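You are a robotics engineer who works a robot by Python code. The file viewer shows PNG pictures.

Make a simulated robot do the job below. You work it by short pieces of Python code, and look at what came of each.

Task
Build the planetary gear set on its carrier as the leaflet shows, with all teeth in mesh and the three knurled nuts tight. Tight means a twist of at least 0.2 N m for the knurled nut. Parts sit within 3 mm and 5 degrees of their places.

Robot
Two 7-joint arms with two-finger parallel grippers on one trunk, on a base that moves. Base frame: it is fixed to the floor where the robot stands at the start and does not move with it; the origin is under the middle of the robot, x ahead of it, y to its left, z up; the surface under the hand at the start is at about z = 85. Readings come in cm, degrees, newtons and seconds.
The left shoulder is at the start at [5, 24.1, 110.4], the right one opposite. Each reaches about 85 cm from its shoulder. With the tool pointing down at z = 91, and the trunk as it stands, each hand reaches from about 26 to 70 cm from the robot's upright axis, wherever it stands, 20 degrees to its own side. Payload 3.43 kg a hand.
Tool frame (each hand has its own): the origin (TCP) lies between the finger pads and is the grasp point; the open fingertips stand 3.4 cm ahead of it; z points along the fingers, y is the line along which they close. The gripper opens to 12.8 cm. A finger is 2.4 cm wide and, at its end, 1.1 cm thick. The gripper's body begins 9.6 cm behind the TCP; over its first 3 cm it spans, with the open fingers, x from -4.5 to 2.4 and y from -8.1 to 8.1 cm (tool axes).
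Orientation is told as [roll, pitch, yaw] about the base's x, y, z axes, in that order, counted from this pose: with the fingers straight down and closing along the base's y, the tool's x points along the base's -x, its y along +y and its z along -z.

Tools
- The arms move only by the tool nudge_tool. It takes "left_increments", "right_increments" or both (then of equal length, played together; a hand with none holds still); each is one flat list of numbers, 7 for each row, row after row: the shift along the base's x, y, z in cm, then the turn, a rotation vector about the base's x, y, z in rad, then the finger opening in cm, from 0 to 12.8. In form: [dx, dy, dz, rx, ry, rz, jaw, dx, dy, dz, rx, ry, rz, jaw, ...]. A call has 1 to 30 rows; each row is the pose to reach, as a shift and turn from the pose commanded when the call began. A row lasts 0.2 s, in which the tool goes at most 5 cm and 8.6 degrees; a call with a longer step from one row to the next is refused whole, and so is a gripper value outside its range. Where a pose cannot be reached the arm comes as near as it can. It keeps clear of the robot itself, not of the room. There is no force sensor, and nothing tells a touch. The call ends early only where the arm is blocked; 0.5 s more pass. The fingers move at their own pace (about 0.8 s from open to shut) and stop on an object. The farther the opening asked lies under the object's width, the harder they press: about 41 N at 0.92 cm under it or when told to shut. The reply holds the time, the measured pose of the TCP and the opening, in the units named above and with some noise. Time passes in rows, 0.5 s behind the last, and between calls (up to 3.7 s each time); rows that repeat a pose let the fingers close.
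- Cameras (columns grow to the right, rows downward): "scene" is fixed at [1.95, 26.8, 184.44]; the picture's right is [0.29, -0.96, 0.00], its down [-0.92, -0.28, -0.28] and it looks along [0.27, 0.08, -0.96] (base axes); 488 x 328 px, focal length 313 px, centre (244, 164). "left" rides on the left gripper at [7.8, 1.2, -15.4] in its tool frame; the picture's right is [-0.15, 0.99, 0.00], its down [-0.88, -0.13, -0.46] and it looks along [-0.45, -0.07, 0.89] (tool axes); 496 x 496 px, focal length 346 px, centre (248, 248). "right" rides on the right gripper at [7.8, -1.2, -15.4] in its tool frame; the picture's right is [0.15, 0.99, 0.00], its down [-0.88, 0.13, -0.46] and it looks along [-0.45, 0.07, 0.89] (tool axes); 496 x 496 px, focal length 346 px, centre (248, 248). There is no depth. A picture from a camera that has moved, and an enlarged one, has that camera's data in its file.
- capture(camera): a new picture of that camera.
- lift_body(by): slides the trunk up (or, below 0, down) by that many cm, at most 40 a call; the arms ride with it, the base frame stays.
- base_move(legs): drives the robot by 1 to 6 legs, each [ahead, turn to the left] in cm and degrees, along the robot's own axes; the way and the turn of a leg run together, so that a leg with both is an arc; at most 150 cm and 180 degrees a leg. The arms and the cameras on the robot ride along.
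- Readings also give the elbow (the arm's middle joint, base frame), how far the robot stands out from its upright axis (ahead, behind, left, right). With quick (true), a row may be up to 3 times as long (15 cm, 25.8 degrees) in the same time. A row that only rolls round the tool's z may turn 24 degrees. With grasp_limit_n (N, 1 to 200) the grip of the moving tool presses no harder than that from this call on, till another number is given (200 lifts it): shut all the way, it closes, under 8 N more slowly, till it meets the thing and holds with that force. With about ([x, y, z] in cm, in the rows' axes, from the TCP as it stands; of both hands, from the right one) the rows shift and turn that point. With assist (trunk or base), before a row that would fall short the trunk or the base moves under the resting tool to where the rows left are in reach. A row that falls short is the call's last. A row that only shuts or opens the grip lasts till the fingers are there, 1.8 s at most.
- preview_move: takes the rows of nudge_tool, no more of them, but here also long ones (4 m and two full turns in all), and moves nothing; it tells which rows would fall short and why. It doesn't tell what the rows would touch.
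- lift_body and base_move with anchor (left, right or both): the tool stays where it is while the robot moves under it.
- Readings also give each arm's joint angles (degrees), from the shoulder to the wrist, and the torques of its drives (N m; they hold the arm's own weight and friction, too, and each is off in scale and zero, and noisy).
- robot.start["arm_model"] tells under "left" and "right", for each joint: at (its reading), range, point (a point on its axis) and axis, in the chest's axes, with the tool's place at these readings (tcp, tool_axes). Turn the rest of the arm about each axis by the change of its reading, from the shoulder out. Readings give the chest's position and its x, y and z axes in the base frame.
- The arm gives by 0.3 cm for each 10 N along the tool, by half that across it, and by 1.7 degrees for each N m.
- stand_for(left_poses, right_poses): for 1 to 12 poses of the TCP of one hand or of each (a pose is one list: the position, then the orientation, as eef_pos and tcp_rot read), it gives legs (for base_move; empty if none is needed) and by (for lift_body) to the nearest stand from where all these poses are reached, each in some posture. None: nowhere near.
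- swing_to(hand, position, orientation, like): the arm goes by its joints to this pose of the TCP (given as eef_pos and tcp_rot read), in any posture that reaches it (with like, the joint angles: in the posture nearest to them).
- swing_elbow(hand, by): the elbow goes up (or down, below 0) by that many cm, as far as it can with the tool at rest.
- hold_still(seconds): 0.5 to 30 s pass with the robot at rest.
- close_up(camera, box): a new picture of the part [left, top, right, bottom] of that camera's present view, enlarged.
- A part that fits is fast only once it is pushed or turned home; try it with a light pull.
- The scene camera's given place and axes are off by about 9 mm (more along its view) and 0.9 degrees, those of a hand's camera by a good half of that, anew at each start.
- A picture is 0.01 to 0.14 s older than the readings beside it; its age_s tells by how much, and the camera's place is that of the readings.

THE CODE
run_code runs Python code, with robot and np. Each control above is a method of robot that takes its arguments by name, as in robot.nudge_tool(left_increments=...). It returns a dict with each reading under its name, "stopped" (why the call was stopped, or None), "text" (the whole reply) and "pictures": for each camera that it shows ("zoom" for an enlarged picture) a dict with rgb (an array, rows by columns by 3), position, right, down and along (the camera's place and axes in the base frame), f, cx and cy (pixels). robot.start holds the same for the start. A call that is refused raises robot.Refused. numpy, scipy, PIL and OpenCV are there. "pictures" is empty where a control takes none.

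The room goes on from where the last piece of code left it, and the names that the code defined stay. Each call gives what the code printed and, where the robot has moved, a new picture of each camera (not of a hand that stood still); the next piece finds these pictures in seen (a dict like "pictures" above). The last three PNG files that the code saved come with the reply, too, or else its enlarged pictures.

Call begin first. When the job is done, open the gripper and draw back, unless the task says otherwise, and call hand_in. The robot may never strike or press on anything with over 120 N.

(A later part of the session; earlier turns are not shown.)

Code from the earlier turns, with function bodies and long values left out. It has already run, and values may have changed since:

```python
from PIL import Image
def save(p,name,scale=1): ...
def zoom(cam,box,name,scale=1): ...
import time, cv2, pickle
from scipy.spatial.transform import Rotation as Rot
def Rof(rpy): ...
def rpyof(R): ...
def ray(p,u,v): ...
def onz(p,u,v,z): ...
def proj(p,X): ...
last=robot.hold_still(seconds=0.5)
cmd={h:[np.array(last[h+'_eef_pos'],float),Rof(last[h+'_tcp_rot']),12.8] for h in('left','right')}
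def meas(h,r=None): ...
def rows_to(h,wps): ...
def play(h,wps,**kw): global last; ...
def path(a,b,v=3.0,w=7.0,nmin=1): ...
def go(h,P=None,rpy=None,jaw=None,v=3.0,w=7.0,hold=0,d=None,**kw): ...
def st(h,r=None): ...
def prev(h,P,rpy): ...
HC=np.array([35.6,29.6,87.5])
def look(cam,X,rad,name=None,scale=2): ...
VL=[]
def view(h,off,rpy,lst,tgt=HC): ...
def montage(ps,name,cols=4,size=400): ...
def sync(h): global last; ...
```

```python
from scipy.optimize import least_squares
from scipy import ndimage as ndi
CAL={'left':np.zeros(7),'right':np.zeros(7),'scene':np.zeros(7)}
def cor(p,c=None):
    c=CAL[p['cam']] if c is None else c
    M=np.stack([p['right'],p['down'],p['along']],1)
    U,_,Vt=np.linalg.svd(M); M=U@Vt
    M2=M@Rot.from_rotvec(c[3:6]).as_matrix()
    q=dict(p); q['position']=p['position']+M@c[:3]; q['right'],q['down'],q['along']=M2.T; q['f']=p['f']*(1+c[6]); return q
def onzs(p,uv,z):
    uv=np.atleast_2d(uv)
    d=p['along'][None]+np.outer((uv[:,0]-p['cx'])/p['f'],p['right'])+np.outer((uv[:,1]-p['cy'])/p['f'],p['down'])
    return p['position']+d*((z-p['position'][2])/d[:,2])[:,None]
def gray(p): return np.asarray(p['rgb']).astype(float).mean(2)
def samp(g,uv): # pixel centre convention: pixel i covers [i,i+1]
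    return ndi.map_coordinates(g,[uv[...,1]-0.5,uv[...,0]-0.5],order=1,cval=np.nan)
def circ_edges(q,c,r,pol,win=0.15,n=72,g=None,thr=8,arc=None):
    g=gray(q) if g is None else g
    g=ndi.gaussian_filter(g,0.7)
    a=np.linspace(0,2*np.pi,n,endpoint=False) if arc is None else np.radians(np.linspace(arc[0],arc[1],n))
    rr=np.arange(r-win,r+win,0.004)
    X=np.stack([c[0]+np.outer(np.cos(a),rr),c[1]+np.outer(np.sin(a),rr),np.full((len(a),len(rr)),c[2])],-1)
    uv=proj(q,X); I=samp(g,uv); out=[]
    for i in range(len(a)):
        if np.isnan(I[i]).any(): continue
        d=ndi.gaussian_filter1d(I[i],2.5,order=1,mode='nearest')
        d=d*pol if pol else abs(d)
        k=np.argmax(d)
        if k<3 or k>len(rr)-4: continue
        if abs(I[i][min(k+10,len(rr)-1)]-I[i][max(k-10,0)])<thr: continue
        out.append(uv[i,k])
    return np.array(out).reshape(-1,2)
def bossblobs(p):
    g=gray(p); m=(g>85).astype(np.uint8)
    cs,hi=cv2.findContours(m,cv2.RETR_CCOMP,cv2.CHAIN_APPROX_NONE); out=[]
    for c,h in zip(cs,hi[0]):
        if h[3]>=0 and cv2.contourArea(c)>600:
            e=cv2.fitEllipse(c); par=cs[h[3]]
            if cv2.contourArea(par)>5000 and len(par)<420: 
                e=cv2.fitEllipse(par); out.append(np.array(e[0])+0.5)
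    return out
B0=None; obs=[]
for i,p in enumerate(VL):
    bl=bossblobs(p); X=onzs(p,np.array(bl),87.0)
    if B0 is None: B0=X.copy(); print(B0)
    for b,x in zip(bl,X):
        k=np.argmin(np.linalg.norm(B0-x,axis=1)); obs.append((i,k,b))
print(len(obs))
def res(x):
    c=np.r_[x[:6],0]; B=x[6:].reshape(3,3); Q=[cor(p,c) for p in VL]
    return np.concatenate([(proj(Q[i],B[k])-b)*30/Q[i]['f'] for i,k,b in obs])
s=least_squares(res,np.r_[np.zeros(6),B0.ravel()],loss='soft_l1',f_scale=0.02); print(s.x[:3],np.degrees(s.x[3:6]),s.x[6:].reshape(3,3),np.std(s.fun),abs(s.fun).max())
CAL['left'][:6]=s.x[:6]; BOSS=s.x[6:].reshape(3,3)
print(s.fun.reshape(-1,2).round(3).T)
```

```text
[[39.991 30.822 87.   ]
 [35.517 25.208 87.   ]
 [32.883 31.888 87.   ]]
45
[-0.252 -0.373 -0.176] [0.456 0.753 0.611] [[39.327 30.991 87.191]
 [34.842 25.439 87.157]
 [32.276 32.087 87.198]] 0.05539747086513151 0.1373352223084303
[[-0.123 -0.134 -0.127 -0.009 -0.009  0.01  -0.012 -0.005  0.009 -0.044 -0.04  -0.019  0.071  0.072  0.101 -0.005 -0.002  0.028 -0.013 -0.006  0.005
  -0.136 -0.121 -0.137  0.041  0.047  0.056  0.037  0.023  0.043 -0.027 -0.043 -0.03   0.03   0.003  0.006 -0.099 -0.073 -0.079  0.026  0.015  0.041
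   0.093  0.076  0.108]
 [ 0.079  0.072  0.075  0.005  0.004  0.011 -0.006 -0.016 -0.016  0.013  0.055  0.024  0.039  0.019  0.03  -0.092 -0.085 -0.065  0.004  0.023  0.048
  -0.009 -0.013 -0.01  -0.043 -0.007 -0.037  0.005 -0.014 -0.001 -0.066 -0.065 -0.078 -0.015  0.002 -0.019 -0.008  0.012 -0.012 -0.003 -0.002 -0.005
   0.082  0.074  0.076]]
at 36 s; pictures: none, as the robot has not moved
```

```python
def resid(p):
    q=cor(p); bl=np.array(bossblobs(p)); X=onzs(q,bl,BOSS[:,2].mean())
    return np.mean([x-BOSS[np.argmin(np.linalg.norm(BOSS-x,axis=1))] for x in X],0)[:2]
for d in [(0,0,0),(0,2,0),(0,-2,0),(2,0,0),(-2,0,0)]:
    go('left',d=d); 
    for k in range(3):
        p=look('left',HC,5.5); P,R=meas('left')
        print(d,last['t'],'err',P-cmd['left'][0],last['left_tcp_rot'],'cam',p['position'],'res',resid(p),last['chest position'],p['age_s'])
        last=robot.hold_still(seconds=1.0)
```

```text
(0, 0, 0) 35.9 err [-0.07 -0.15 -0.13] [0.0, -0.1, -0.4] cam [ 25.04  30.52 119.3 ] res [-0.026  0.003] [-0.01, 0.06, 110.27] 0.104
(0, 0, 0) 36.9 err [-0.07 -0.15 -0.14] [0.0, -0.1, -0.4] cam [ 25.04  30.52 119.3 ] res [-0.026  0.005] [-0.01, 0.06, 110.27] 0.1
(0, 0, 0) 37.9 err [-0.07 -0.15 -0.14] [0.0, -0.1, -0.4] cam [ 25.04  30.52 119.3 ] res [-0.027  0.002] [-0.01, 0.06, 110.27] 0.096
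(0, 2, 0) 39.6 err [-0.35 -0.08 -0.22] [0.0, -0.1, -0.3] cam [ 24.88  32.82 119.06] res [-0.011  0.093] [-0.01, 0.04, 110.27] 0.106
(0, 2, 0) 40.6 err [-0.2  -0.11 -0.26] [0.1, -0.1, -0.3] cam [ 24.84  32.8  119.06] res [-0.149  0.063] [-0.01, 0.06, 110.27] 0.102
(0, 2, 0) 41.6 err [-0.2  -0.11 -0.25] [0.1, -0.1, -0.3] cam [ 24.84  32.8  119.06] res [-0.15   0.067] [-0.01, 0.06, 110.27] 0.098
(0, -2, 0) 43.2 err [-0.41 -0.19 -0.29] [0.2, -0.1, -0.3] cam [ 24.92  30.63 119.1 ] res [-0.013  0.078] [-0.01, 0.07, 110.27] 0.091
(0, -2, 0) 44.2 err [-0.42 -0.18 -0.27] [0.1, -0.1, -0.3] cam [ 24.83  30.62 119.02] res [-0.072  0.027] [-0.01, 0.06, 110.27] 0.121
(0, -2, 0) 45.2 err [-0.42 -0.18 -0.27] [0.1, -0.1, -0.3] cam [ 24.83  30.62 119.01] res [-0.074  0.027] [-0.01, 0.06, 110.27] 0.117
(2, 0, 0) 46.9 err [-0.19 -0.14 -0.21] [0.0, 0.0, -0.3] cam [ 27.08  30.59 119.22] res [ 0.114 -0.024] [-0.06, -0.01, 110.44] 0.093
(2, 0, 0) 47.9 err [-0.2  -0.14 -0.2 ] [0.1, -0.1, -0.3] cam [ 27.06  30.58 119.22] res [ 0.071 -0.018] [-0.05, -0.01, 110.44] 0.122
(2, 0, 0) 48.9 err [-0.2  -0.14 -0.2 ] [0.1, -0.1, -0.3] cam [ 27.06  30.58 119.22] res [ 0.071 -0.018] [-0.05, -0.01, 110.44] 0.118
(-2, 0, 0) 50.6 err [-0.03  0.06 -0.14] [0.0, -0.2, -0.3] cam [ 25.02  30.8  119.21] res [-0.043  0.027] [-0.03, -0.01, 110.44] 0.095
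(-2, 0, 0) 51.6 err [-0.03  0.07 -0.14] [0.1, -0.1, -0.3] cam [ 25.08  30.79 119.13] res [-0.06   0.025] [-0.05, -0.01, 110.44] 0.124
(-2, 0, 0) 52.6 err [-0.03  0.07 -0.14] [0.1, -0.1, -0.3] cam [ 25.08  30.79 119.13] res [-0.057  0.027] [-0.05, -0.01, 110.44] 0.12
at 54 s; pictures: scene, left, 117_zoom.png, 120_zoom.png, 123_zoom.png
```

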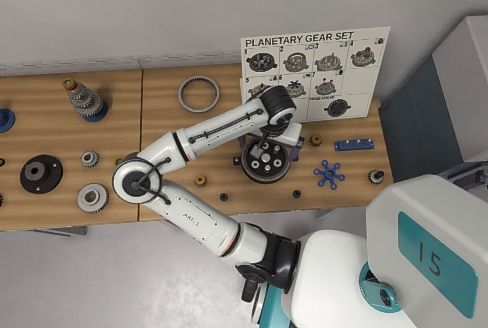

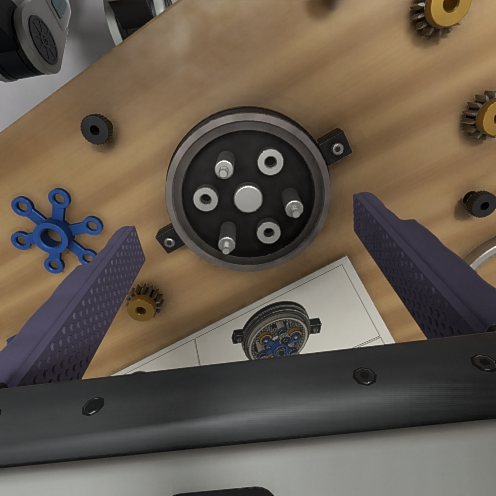

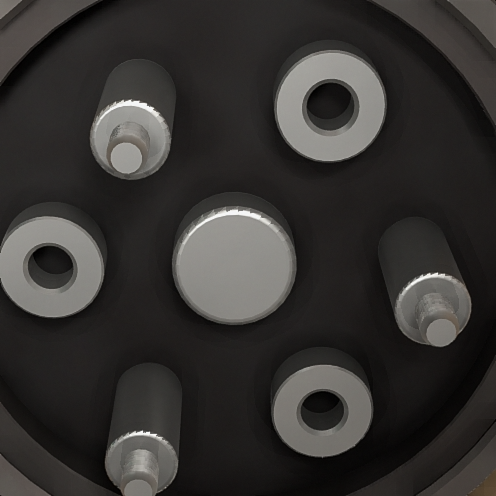

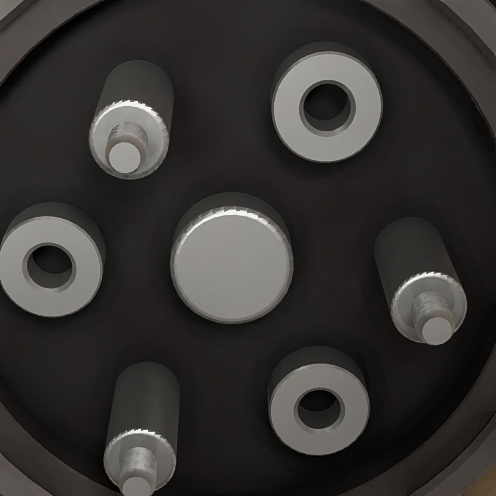

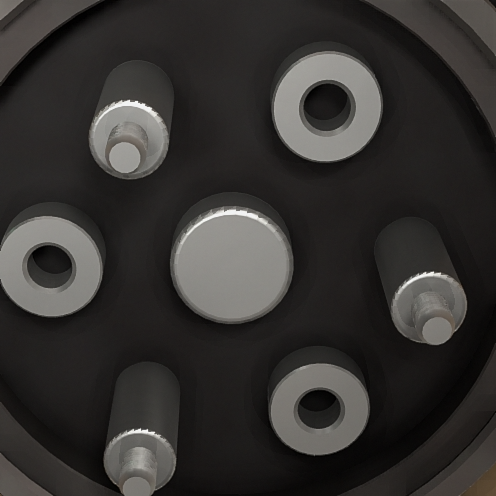

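```python
C0=BOSS.mean(0); print(C0,np.linalg.norm(BOSS-C0,axis=1),np.degrees(np.arctan2(*(BOSS-C0)[:,1::-1].T)))
def shift(q,dx):
    q=dict(q); M=np.stack([q['right'],q['down'],q['along']],1); D=Rot.from_rotvec(dx[3:6]).as_matrix()
    q['position']=q['position']+dx[:3]; q['right'],q['down'],q['along']=(D@M).T; return q
def draw(q,circs,name=None,scale=2,pts=None):
    im=cv2.resize(np.asarray(q['rgb']).astype(np.uint8),None,fx=scale,fy=scale,interpolation=cv2.INTER_CUBIC)
    a=np.linspace(0,2*np.pi,90,endpoint=False)
    for c in circs:
        X=np.stack([c[0]+c[3]*np.cos(a),c[1]+c[3]*np.sin(a),np.full_like(a,c[2])],-1)
        for u,v in proj(q,X)*scale:
            if abs(u)<5000 and abs(v)<5000: cv2.circle(im,(int(u),int(v)),1,(255,0,0) if len(c)<5 else c[4],-1)
    if pts is not None:
        for u,v in np.array(pts).reshape(-1,2)*scale: cv2.circle(im,(int(u),int(v)),1,(0,255,0),-1)
    if name: Image.fromarray(im).save(name)
    return im
def tri(qs,uvs):
    A=np.zeros((3,3)); b=np.zeros(3)
    for q,(u,v) in zip(qs,uvs):
        d=ray(q,u,v); d/=np.linalg.norm(d); M=np.eye(3)-np.outer(d,d); A+=M; b+=M@q['position']
    return np.linalg.solve(A,b)
def qfix(p):
    q=cor(p); r=resid(p); return shift(q,np.r_[-r,0,0,0,0])
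k=496/400
qs=[qfix(VL[i]) for i in (10,11,12,13,14)]
print('stud A tip',tri(qs,np.array([(103,129),(502-400,89),(912-800,191),(151,522-400),(456-400,522-400)])*k))
print('stud B tip',tri(qs,np.array([(355,271),(753-400,242),(1158-800,304),(381,640-400),(699-400,689-400)])*k))
print('post A top',tri([qs[0],qs[1],qs[2],qs[3],qs[4]],np.array([(107,116),(507-400,90),(912-800,158),(134,511-400),(476-400,506-400)])*k))
print('pad',tri(qs,np.array([(189,219),(589-400,218),(991-800,214),(182,616-400),(587-400,611-400)])*k))
q=qs[0]; draw(q,[(*b,1.15) for b in BOSS]+[(*b,0.5) for b in BOSS],'a.png')
```

```text
[35.482 29.505 87.182] [4.123 4.117 4.116] [ 21.12  -98.94  141.161]
stud A tip [31.642 27.958 91.225]
stud B tip [36.128 33.484 91.214]
post A top [31.649 27.962 89.849]
pad [35.493 29.479 87.12 ]
at 54 s; pictures: a.png
```

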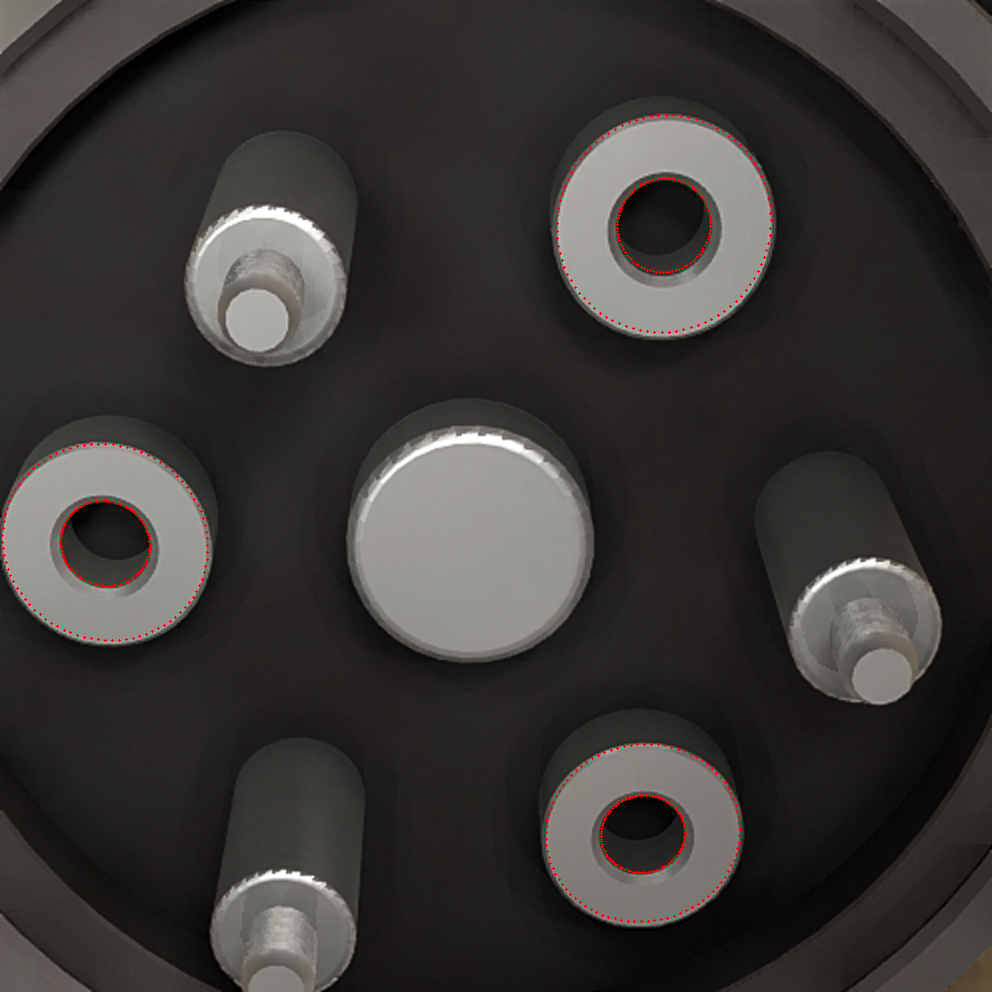

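```python
CIR=[np.r_[b,1.19] for b in BOSS]+[np.r_[b,0.61] for b in BOSS]
POL=[-1]*3+[1]*3
for a in (201.1,81.1,-38.9):
    CIR.append(np.array([C0[0]+4.12*np.cos(np.radians(a)),C0[1]+4.12*np.sin(np.radians(a)),91.22,0.3])); POL.append(-1)
def bundle(V,cam,CIR,POL,free_cir=True,iters=2):
    CIR=np.array(CIR); D=np.zeros((len(V),6))
    for i,p in enumerate(V): D[i,:2]=-resid(p)
    c=CAL[cam].copy()
    for it in range(iters):
        E=[]
        for i,p in enumerate(V):
            q=shift(cor(p,c),D[i])
            for k,(ci,po) in enumerate(zip(CIR,POL)):
                e=circ_edges(q,ci[:3],ci[3],po,win=0.08 if it==0 else 0.05,n=24)
                if len(e)>=14: E.append((i,k,e))
        n=len(CIR)*4 if free_cir else 0
        def f(x):
            cc=np.r_[x[:6],0]; CI=x[6:6+n].reshape(-1,4) if n else CIR; DD=x[6+n:].reshape(-1,6)
            Q=[shift(cor(p,cc),DD[i]) for i,p in enumerate(V)]
            r=[(np.linalg.norm(onzs(Q[i],e,CI[k,2])[:,:2]-CI[k,:2],axis=1)-CI[k,3])/0.012 for i,k,e in E]
            r=np.concatenate(r); r=np.sign(r)*np.sqrt(2*(np.sqrt(1+r*r)-1))
            return np.r_[r,(DD[:,:3]/0.07).ravel(),(DD[:,3:]/np.radians(0.08)).ravel()]
        s=least_squares(f,np.r_[c[:6],CIR.ravel() if n else [],D.ravel()],x_scale='jac',max_nfev=15)
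        c[:6]=s.x[:6]; D=s.x[6+n:].reshape(-1,6)
        if n: CIR=s.x[6:6+n].reshape(-1,4)
    cov=np.linalg.inv(s.jac.T@s.jac); sd=np.sqrt(np.diag(cov))
    print('cal',c[:3],np.degrees(c[3:6]),'sd',sd[:3],np.degrees(sd[3:6]),'rms',np.std(s.fun[:-D.size]),'Dsd',D[:,:3].std(0),np.degrees(D[:,3:].std(0)))
    return c,CIR,D
t=time.time(); c,CIR2,D=bundle(VL,'left',CIR,POL); print(CIR2,time.time()-t)
CAL['left']=c; CIR=CIR2; BOSS=CIR[:3,:3].copy()
pH=look('left',HC,9,'a.png')
go('left',[48,56,102]); pR=look('left',[51.5,57,86],8.5,'b.png')
```

```text
cal [ 0.152 -0.52   1.641] [0.461 0.047 0.358] sd [0.029 0.054 0.198] [0.033 0.059 0.109] rms 0.7673365733652625 Dsd [0.095 0.058 0.149] [0.043 0.05  0.055]
[[39.012 30.897 87.558  1.099]
 [34.851 25.741 87.587  1.091]
 [32.461 31.916 87.611  1.081]
 [39.023 30.89  87.614  0.567]
 [34.856 25.727 87.625  0.566]
 [32.465 31.915 87.638  0.566]
 [31.88  28.132 91.339  0.277]
 [36.043 33.289 91.323  0.278]
 [38.433 27.105 91.321  0.279]] 34.08854007720947
at 56 s; pictures: scene, left, a.png, b.png
```

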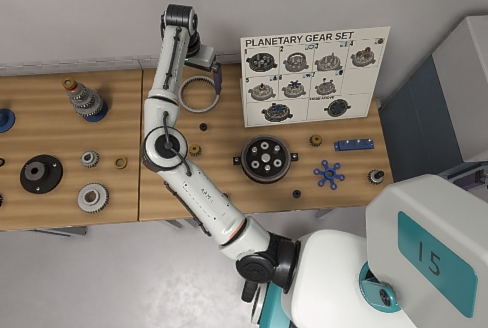

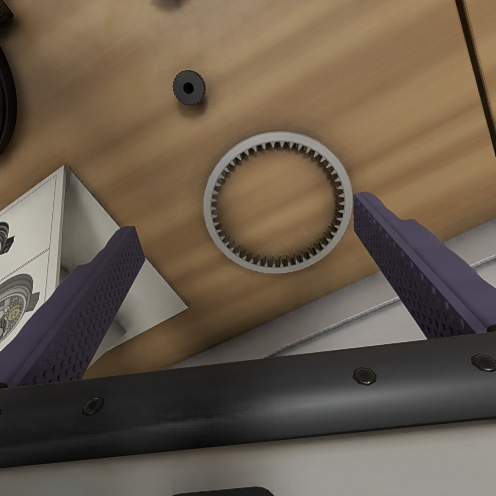

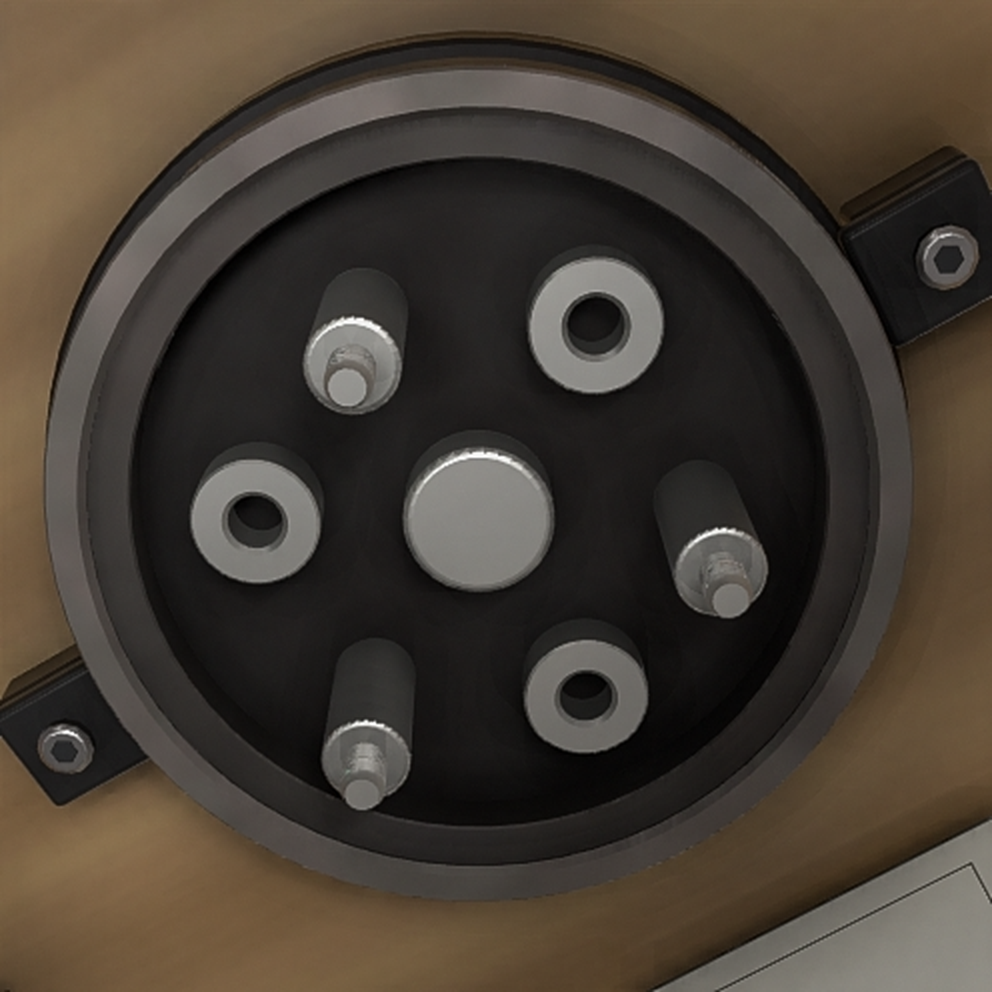

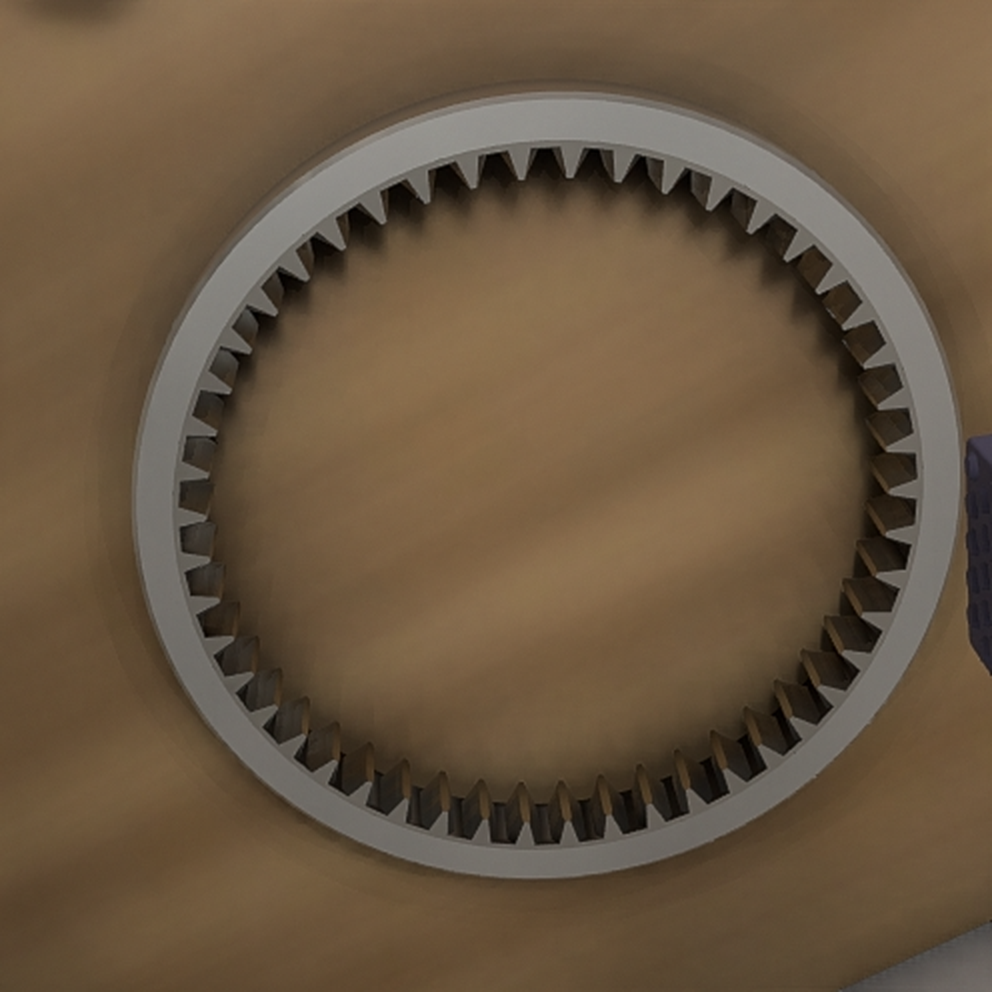

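```python
def cres(q,e,ci):
    return (np.linalg.norm(onzs(q,e,ci[2])[:,:2]-ci[:2],axis=1)-ci[3])*30/np.linalg.norm(q['position']-ci[:3])
def bundle(V,cam,CIR,POL,free_cir=True,iters=2):
    CIR=np.array(CIR); D=np.zeros((len(V),6))
    for i,p in enumerate(V): D[i,:2]=-resid(p)
    c=CAL[cam].copy()
    for it in range(iters):
        E=[]
        for i,p in enumerate(V):
            q=shift(cor(p,c),D[i])
            for k,(ci,po) in enumerate(zip(CIR,POL)):
                e=circ_edges(q,ci[:3],ci[3],po,win=0.08 if it==0 else 0.05,n=24)
                if len(e)>=14: E.append((i,k,e))
        n=len(CIR)*4 if free_cir else 0
        def f(x):
            cc=np.r_[x[:6],0]; CI=x[6:6+n].reshape(-1,4) if n else CIR; DD=x[6+n:].reshape(-1,6)
            Q=[shift(cor(p,cc),DD[i]) for i,p in enumerate(V)]
            r=np.concatenate([cres(Q[i],e,CI[k])/0.025 for i,k,e in E])
            r=np.sign(r)*np.sqrt(2*(np.sqrt(1+r*r)-1))
            return np.r_[r,cc[:3]/0.35,cc[3:6]/np.radians(0.5),(DD[:,:3]/0.07).ravel(),(DD[:,3:]/np.radians(0.08)).ravel()]
        s=least_squares(f,np.r_[c[:6],CIR.ravel() if n else [],D.ravel()],x_scale='jac',max_nfev=10)
        c[:6]=s.x[:6]; D=s.x[6+n:].reshape(-1,6)
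        if n: CIR=s.x[6:6+n].reshape(-1,4)
    cov=np.linalg.inv(s.jac.T@s.jac); sd=np.sqrt(np.diag(cov))
    print('cal',c[:3],np.degrees(c[3:6]),'sd',sd[:3],np.degrees(sd[3:6]),'rms',np.std(s.fun[:-D.size]),'Dsd',D[:,:3].std(0),np.degrees(D[:,3:].std(0)))
    return c,CIR,D
CAL['left']=np.r_[-0.252,-0.373,-0.176,np.radians([0.456,0.753,0.611]),0]
BOSS=np.array([[39.327,30.991,87.191],[34.842,25.439,87.157],[32.276,32.087,87.198]])
CIR=[np.r_[b,1.19] for b in BOSS]+[np.r_[b,0.61] for b in BOSS]
for a in (201.1,81.1,-38.9):
    CIR.append(np.array([C0[0]+4.12*np.cos(np.radians(a)),C0[1]+4.12*np.sin(np.radians(a)),91.22,0.3]))
c,CIR2,D=bundle(VL,'left',CIR,POL); print(CIR2)
CAL['left']=c; CIR=CIR2; BOSS=CIR[:3,:3].copy()
C0=BOSS.mean(0); print(C0,np.linalg.norm(BOSS-C0,axis=1),np.linalg.norm(CIR[6:,:2]-C0[:2],axis=1),CIR[6:].mean(0))
```

```text
cal [ 0.141 -0.383 -0.021] [0.444 0.061 0.323] sd [0.034 0.054 0.179] [0.046 0.07  0.127] rms 0.4343417767390929 Dsd [0.053 0.048 0.028] [0.034 0.036 0.048]
[[39.287 30.986 87.267  1.171]
 [34.853 25.486 87.295  1.162]
 [32.299 32.067 87.303  1.157]
 [39.297 30.979 87.328  0.604]
 [34.858 25.471 87.337  0.604]
 [32.305 32.067 87.348  0.604]
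 [31.681 28.034 91.295  0.296]
 [36.117 33.537 91.277  0.297]
 [38.669 26.945 91.281  0.298]]
[35.479 29.513 87.289] [4.082 4.076 4.08 ] [4.076 4.074 4.095] [35.489 29.505 91.284  0.297]
at 56 s; pictures: none, as the robot has not moved
```

```python
RV=[pR]
RC=np.array([51.9,56.6,86.5])
for P,rpy in [([49,55.5,97],[0,0,21]),([45,54,98],[0,-15,21]),([52,57,99],[0,0,90])]:
    go('left',P,rpy,hold=3,w=8); st('left'); RV.append(look('left',RC,8.5))
save(RV[1],'a.png',2); save(RV[2],'b.png',2); save(RV[3],'c.png',2)
```

```text
left t 57.5 pos [48.92 55.33 96.55] rot [0.2, 0.1, 20.7] err [-0.08 -0.17 -0.45] [ 0.15  0.16 -0.3 ] w 12.78 q [-48.5, 123.4, 36.1, 59.8, 117.1, -86.9, 12.6]
left t 58.6 pos [44.86 53.79 97.67] rot [0.2, -14.8, 20.8] err [-0.14 -0.21 -0.33] [ 0.11  0.26 -0.15] w 12.78 q [-21.8, 102.4, 29.3, 92.7, 94.4, -83.5, 29.5]
left t 61.1 pos [51.92 56.9  98.82] rot [-0.2, 0.1, 90.0] err [-0.08 -0.1  -0.18] [-0.1 -0.2  0. ] w 12.78 q [-54.9, 132.3, 34.0, 41.8, 126.0, -89.7, 72.5]
at 61 s; pictures: scene, left, a.png, b.png, c.png
```

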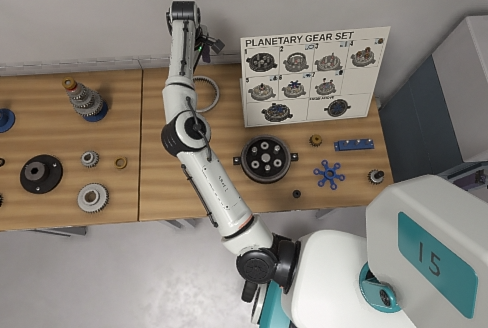

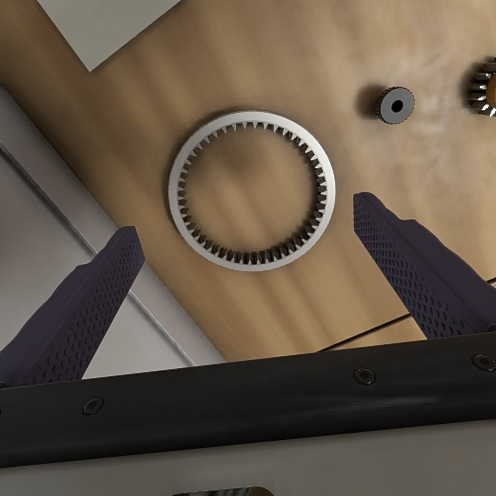

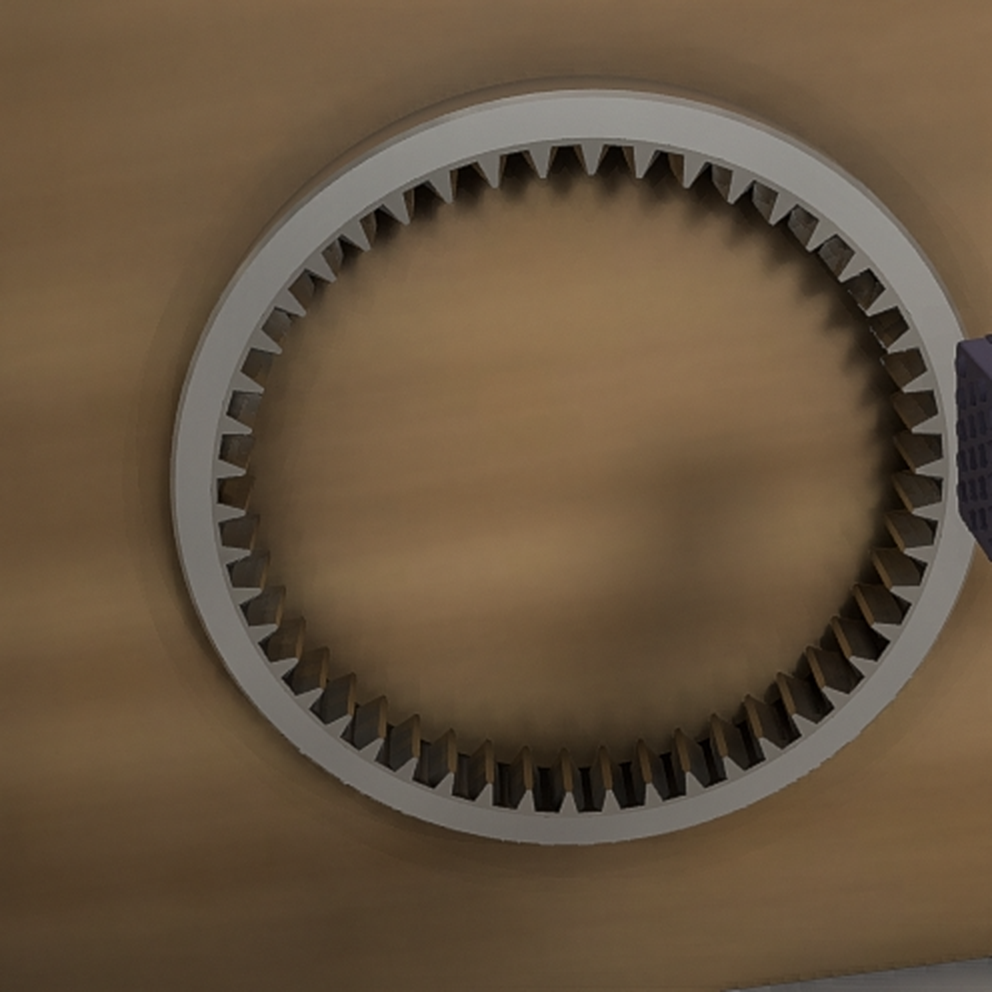

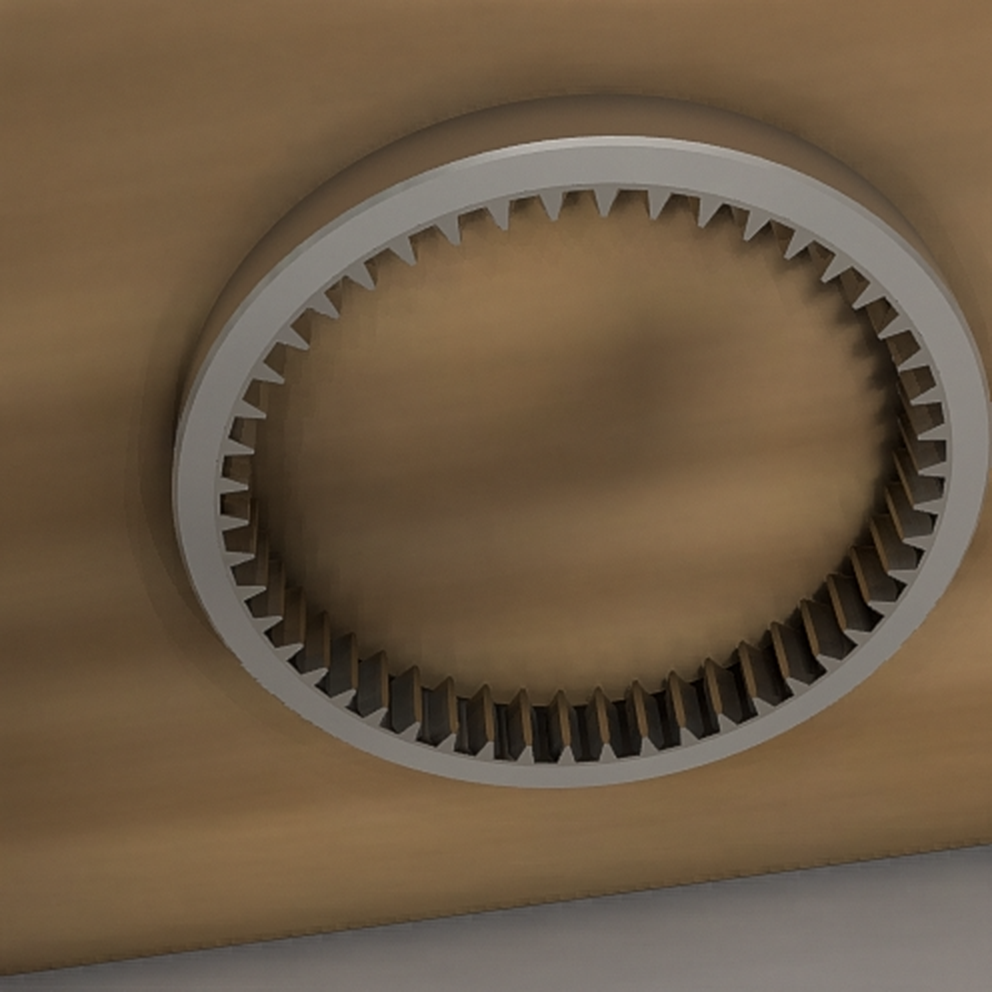

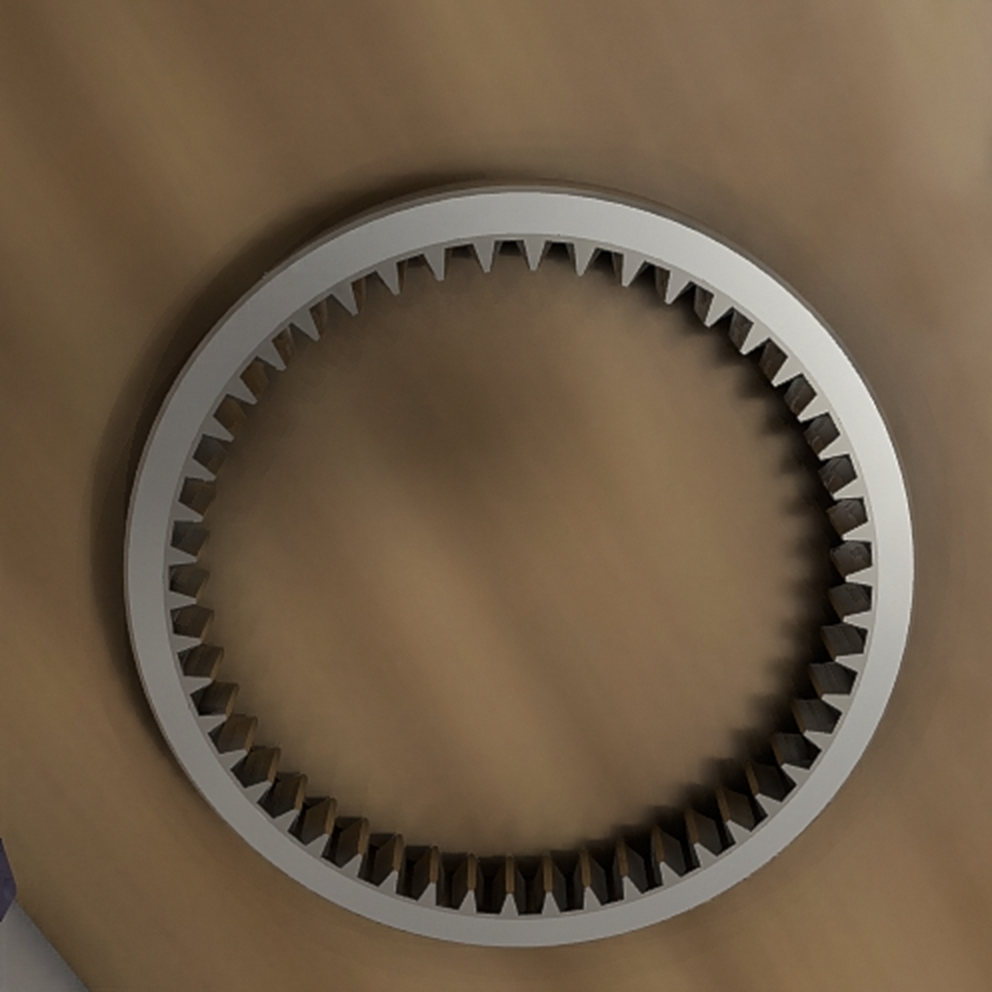

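```python
def fitcirc(qs,pts,x0,fix=None):
    fix=fix or {}
    free=[i for i in range(4) if i not in fix]
    def full(x):
        c=np.zeros(4); c[free]=x
        for k,v in fix.items(): c[k]=v
        return c
    s=least_squares(lambda x:np.concatenate([cres(q,np.array(e,float),full(x)) for q,e in zip(qs,pts) if len(e)]),np.array(x0,float)[free],loss='soft_l1',f_scale=0.02)
    return full(s.x),np.std(s.fun)
def refine(qs,c,pol,fix=None,wins=(0.15,0.07),**kw):
    for w in wins:
        E=[circ_edges(q,c[:3],c[3],pol,win=w,**kw) for q in qs]
        c,rms=fitcirc(qs,E,c,fix)
    return c,rms,[len(e) for e in E]
QR=[cor(p) for p in RV]
pts=[np.array([(570,97),(136,500),(540,878),(958,470)])/2,np.array([(590,96),(175,480),(580,845)])/2,np.array([(610,143),(176,480),(560,787)])/2,np.array([(530,192),(128,580),(520,946),(913,570)])/2]
c,rms=fitcirc(QR,pts,[51.9,56.6,86.5,6.9]); print(c,rms)
RING,rms,n=refine(QR,c,-1); print(RING,rms,n)
# teeth count
def teeth(q,c,r,z,nr=range(10,60)):
    a=np.linspace(0,2*np.pi,1440,endpoint=False)
    I=samp(gray(q),proj(q,np.stack([c[0]+r*np.cos(a),c[1]+r*np.sin(a),np.full_like(a,z)],-1))); I=np.nan_to_num(I-np.nanmean(I))
    F={n:(I*np.exp(-1j*n*a)).mean() for n in nr}; n=max(F,key=lambda n:abs(F[n])); return n,(-np.degrees(np.angle(F[n]))/n)%(360/n),abs(F[n])
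for q in QR: print(teeth(q,RING,5.95,RING[2]))
for uv in [(567,748),(570,762)]: pass
print('tip top',np.linalg.norm(onzs(QR[2],np.array([(607,216),(568,745),(250,486),(918,435)])/2,RING[2])[:,:2]-RING[:2],axis=1))
for z in (85.3,85,84.7): print(z,'tip bottom',np.linalg.norm(onzs(QR[2],np.array([(560,690),(523,690),(598,688),(610,95)])/2,z)[:,:2]-RING[:2],axis=1))
draw(QR[2],[RING,(*RING[:2],85,RING[3])],'a.png')
go('left',[45,52,104],[0,0,21],w=8)
HV=[pH]
for P,rpy in [([32,28.5,99],[0,-8,21]),([33,36,100],[-30,0,21])]:
    go('left',[33,33,104]); go('left',P,rpy,hold=3); st('left'); HV.append(look('left',HC,9))
save(HV[1],'b.png',2); save(HV[2],'c.png',2)
```

```text
[51.429 58.159 86.24   6.937] 0.052830534501278455
[51.452 58.182 86.126  7.005] 0.0357769680951315 [71, 65, 64, 69]
(48, np.float64(4.556720183992642), np.float64(13.797693446180991))
(48, np.float64(4.701058709941169), np.float64(15.001391584579524))
(48, np.float64(4.834736166424408), np.float64(10.478753345882359))
(48, np.float64(4.522147619731275), np.float64(18.42843879921316))
tip top [5.686 5.839 5.654 5.87 ]
85.3 tip bottom [5.145 5.171 5.17  7.254]
85 tip bottom [5.437 5.456 5.465 7.112]
84.7 tip bottom [5.73  5.742 5.761 6.97 ]
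left t 66.6 pos [31.7  28.27 98.83] rot [-0.3, -7.6, 20.8] err [-0.3  -0.23 -0.17] [-0.42  0.27 -0.24] w 12.78 q [-18.7, 115.6, 39.9, 135.7, 112.7, -83.6, 78.9]
left t 69.3 pos [32.97 35.97 99.87] rot [-30.0, -0.2, 20.9] err [-0.03 -0.03 -0.13] [ 0.07 -0.19 -0.1 ] w 12.78 q [-8.9, 73.1, 41.4, 119.5, 111.9, -103.2, 52.2]
at 69 s; pictures: scene, left, a.png, b.png, c.png
```

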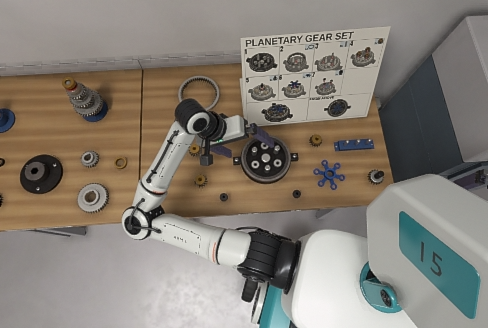

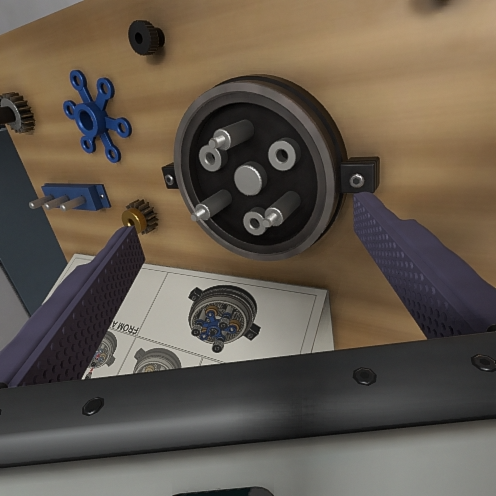

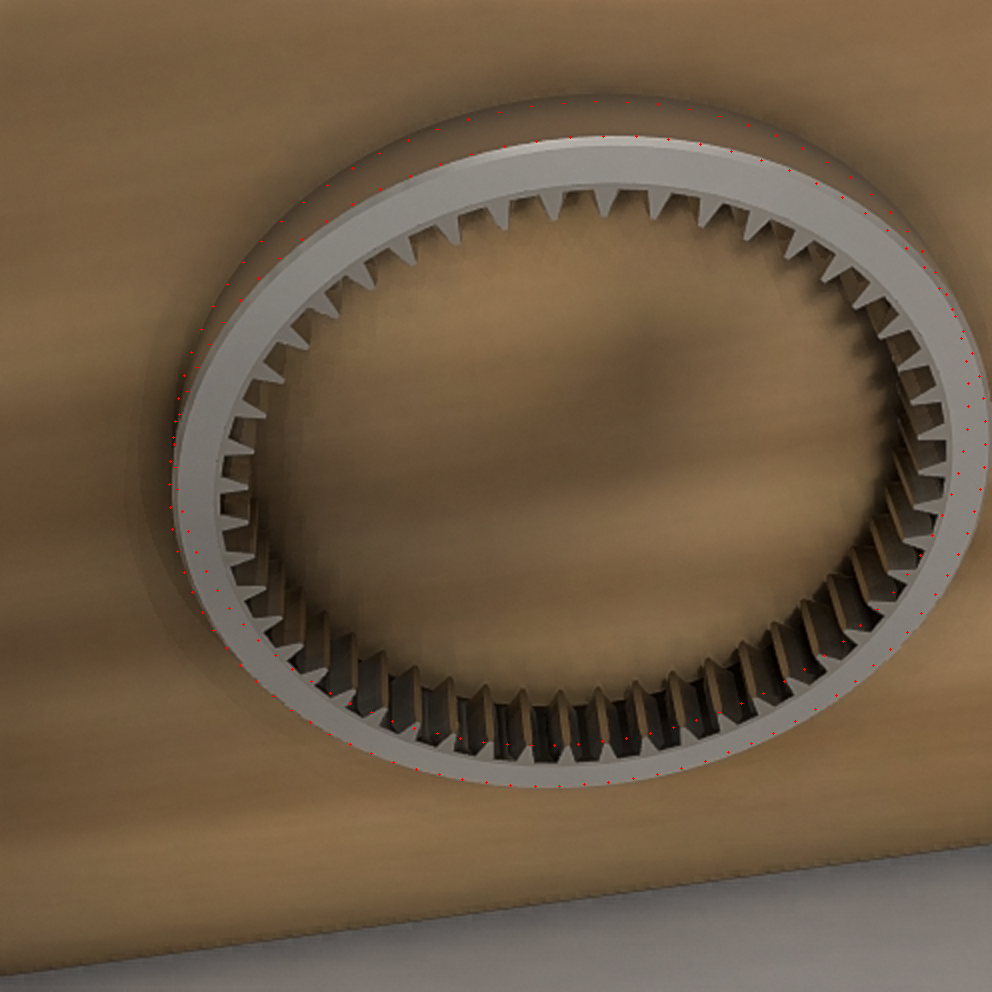

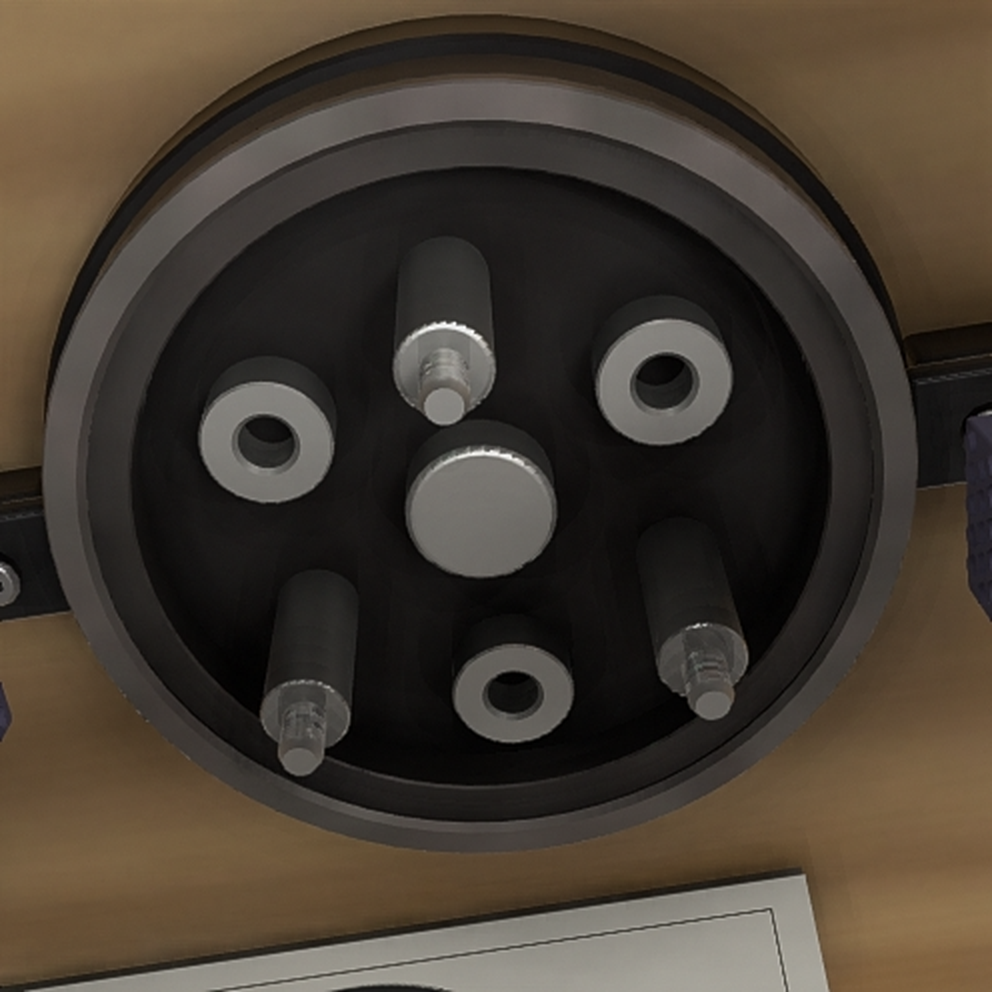

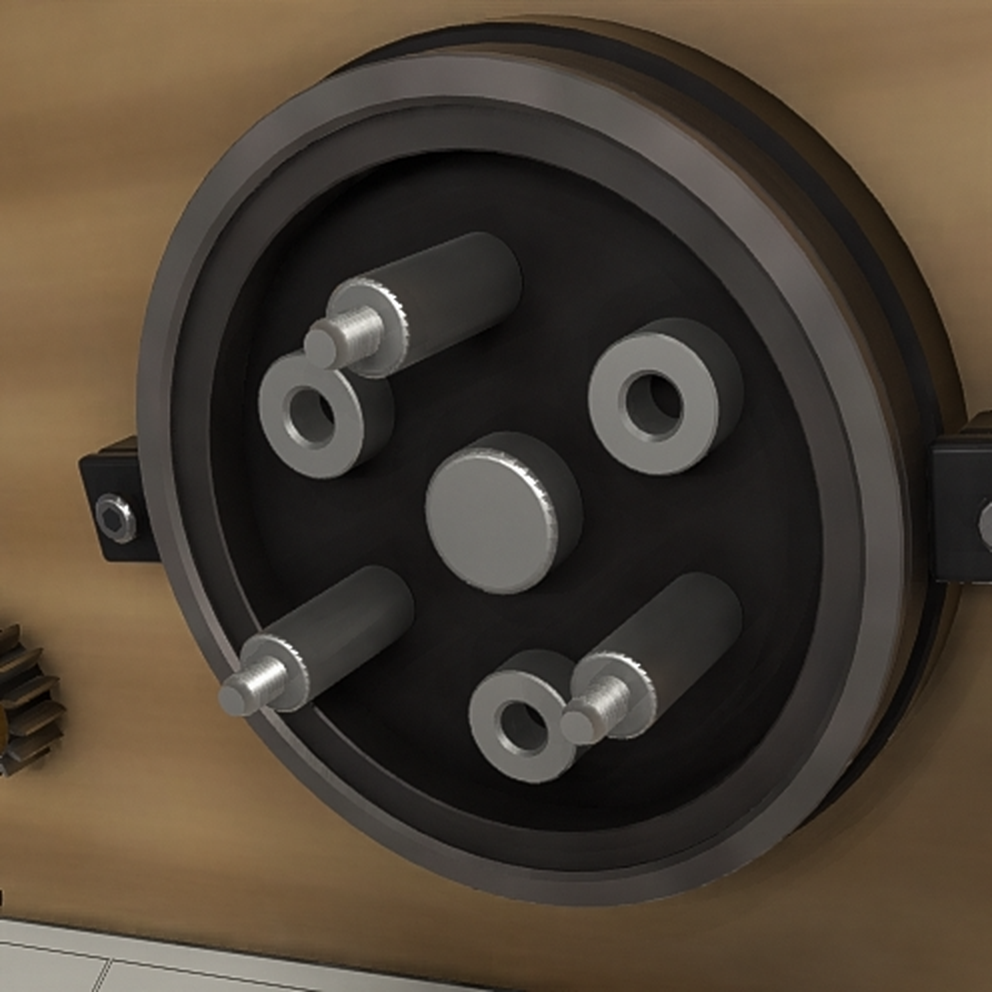

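```python
def locate(p,circs,pols,win=(0.25,0.08,0.05),rot=False,pri=(0.08,0.08,0.08),dx0=None,verbose=False):
    # correct the camera pose so that known circles fit
    q0=cor(p); dx=np.zeros(6) if dx0 is None else np.array(dx0,float)
    for w in win:
        q=shift(q0,dx); E=[(ci,circ_edges(q,ci[:3],ci[3],po,win=w,n=36)) for ci,po in zip(circs,pols)]
        E=[(ci,e) for ci,e in E if len(e)>=6]
        def f(x):
            q=shift(q0,x); r=np.concatenate([cres(q,e,ci)/0.02 for ci,e in E]); r=np.sign(r)*np.sqrt(np.log1p(r*r))
            return np.r_[r,x[:3]/np.array(pri),x[3:]/np.radians(0.05)]
        s=least_squares(f,dx,x_scale=[1,1,1,.03,.03,.03]); dx=s.x
    if verbose: print('locate',dx[:3],np.degrees(dx[3:]),[len(e) for _,e in E],np.std(s.fun[:-6]).round(2))
    q=shift(q0,dx); q['dx']=dx; return q
QH=[locate(p,CIR,POL,verbose=True) for p in HV]
P2=lambda *a:np.array(a)/2
rimO=[P2((480,68),(47,490),(480,900),(912,500)),P2((490,80),(43,480),(480,852),(918,470)),P2((470,55),(137,420),(590,905),(903,530))]
rimI=[P2((480,106),(78,490),(480,872),(879,500)),P2((490,120),(77,480),(480,831),(884,470)),P2((480,96),(160,420),(580,882),(865,530))]
ledI=[P2((480,157),(131,490),(480,826),(830,500)),P2((490,166),(131,480),(480,786),(832,470)),P2((480,149),(210,420),(570,832),(823,530))]
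for n,pt in (('rimO',rimO),('rimI',rimI),('ledI',ledI)):
    print(n,fitcirc(QH,pt,[35.5,29.5,87.5,7]))
wallB=[P2((480,865),(90,490)),P2((480,821),(88,480)),P2((580,871),(171,420))]
print('wall',fitcirc(QH,wallB,[35.48,29.51,87.5,7],{0:35.48,1:29.51}))
post=[P2((352,318),(305,365),(402,365),(352,413)),P2((445,322),(394,370),(495,370)),P2((368,279),(409,330),(370,377))]
print('post',fitcirc(QH,post,[31.7,28,90,.8]))
print('floor',fitcirc(QH,[P2((362,268)),P2((445,236)),P2((490,234),(521,280))],[31.7,28,86,.8],{0:31.68,1:28.03,3:0.8}))
go('left',[33,33,104],[0,0,0])
```

```text
locate [0.048 0.022 0.025] [-0.001  0.013  0.005] [36, 36, 36, 32, 30, 36, 36, 36, 36] 0.41
locate [0.073 0.006 0.074] [-0.024  0.049  0.047] [36, 36, 36, 34, 30, 30, 36, 36, 33] 0.57
locate [-0.05  -0.051  0.018] [0.083 0.072 0.072] [32, 33, 36, 27, 27, 28, 28, 36, 29] 0.63
rimO (array([35.46 , 29.515, 87.693,  7.776]), np.float64(0.017624182594448833))
rimI (array([35.455, 29.511, 87.72 ,  7.188]), np.float64(0.02185239420250061))
ledI (array([35.45 , 29.532, 87.3  ,  6.334]), np.float64(0.010981685250294167))
wall (array([35.48 , 29.51 , 87.567,  7.031]), np.float64(0.012921404272516241))
post (array([31.685, 28.042, 89.93 ,  0.775]), np.float64(0.007158633802518848))
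floor (array([31.68 , 28.03 , 86.214,  0.8  ]), np.float64(0.011405492039607829))
at 71 s; pictures: scene, left
```

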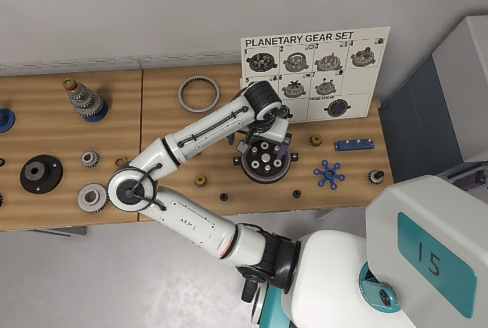

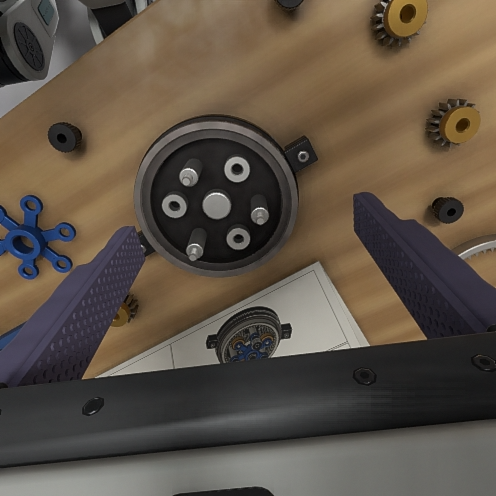

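```python
go('left',[27,38,104],[0,0,0])
FV={}
for j in (0,1.5,4):
    go('left',jaw=j,hold=5); FV[j]=look('left',cmd['left'][0]-[0,0,1],4.5); st('left')
save(FV[0],'a.png',2); save(FV[1.5],'b.png',2); save(FV[4],'c.png',2)
# nominal mount in the tool frame
def mount(V):
    T=[];M=[]
    for p in V:
        P,R=p['tool']; T.append(R.T@(p['position']-P)); M.append(R.T@np.stack([p['right'],p['down'],p['along']],1))
    print('sd',np.std(T,0)); return np.mean(T,0),Rot.from_matrix(M).mean().as_matrix()
print(mount(VL+RV+HV))
```

```text
left t 74.6 pos [ 26.95  37.81 103.92] rot [0.0, 0.2, -0.2] err [-0.05 -0.19 -0.08] [ 0.   0.2 -0.2] w 0.0 q [7.5, 94.7, 28.7, 126.4, 117.4, -115.3, 43.3]
left t 76.4 pos [ 26.95  37.81 103.92] rot [0.0, 0.2, -0.2] err [-0.05 -0.19 -0.08] [ 0.   0.2 -0.2] w 1.5 q [7.5, 94.7, 28.7, 126.4, 117.4, -115.3, 43.3]
left t 78.2 pos [ 26.95  37.81 103.92] rot [0.0, 0.2, -0.3] err [-0.05 -0.19 -0.08] [ 0.   0.2 -0.3] w 4.0 q [7.5, 94.7, 28.7, 126.4, 117.4, -115.3, 43.3]
sd [0.09  0.098 0.062]
(array([  7.802,   1.147, -15.368]), array([[-0.146, -0.88 , -0.452],
       [ 0.989, -0.13 , -0.067],
       [-0.   , -0.456,  0.89 ]]))
at 78 s; pictures: scene, left, a.png, b.png, c.png
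```

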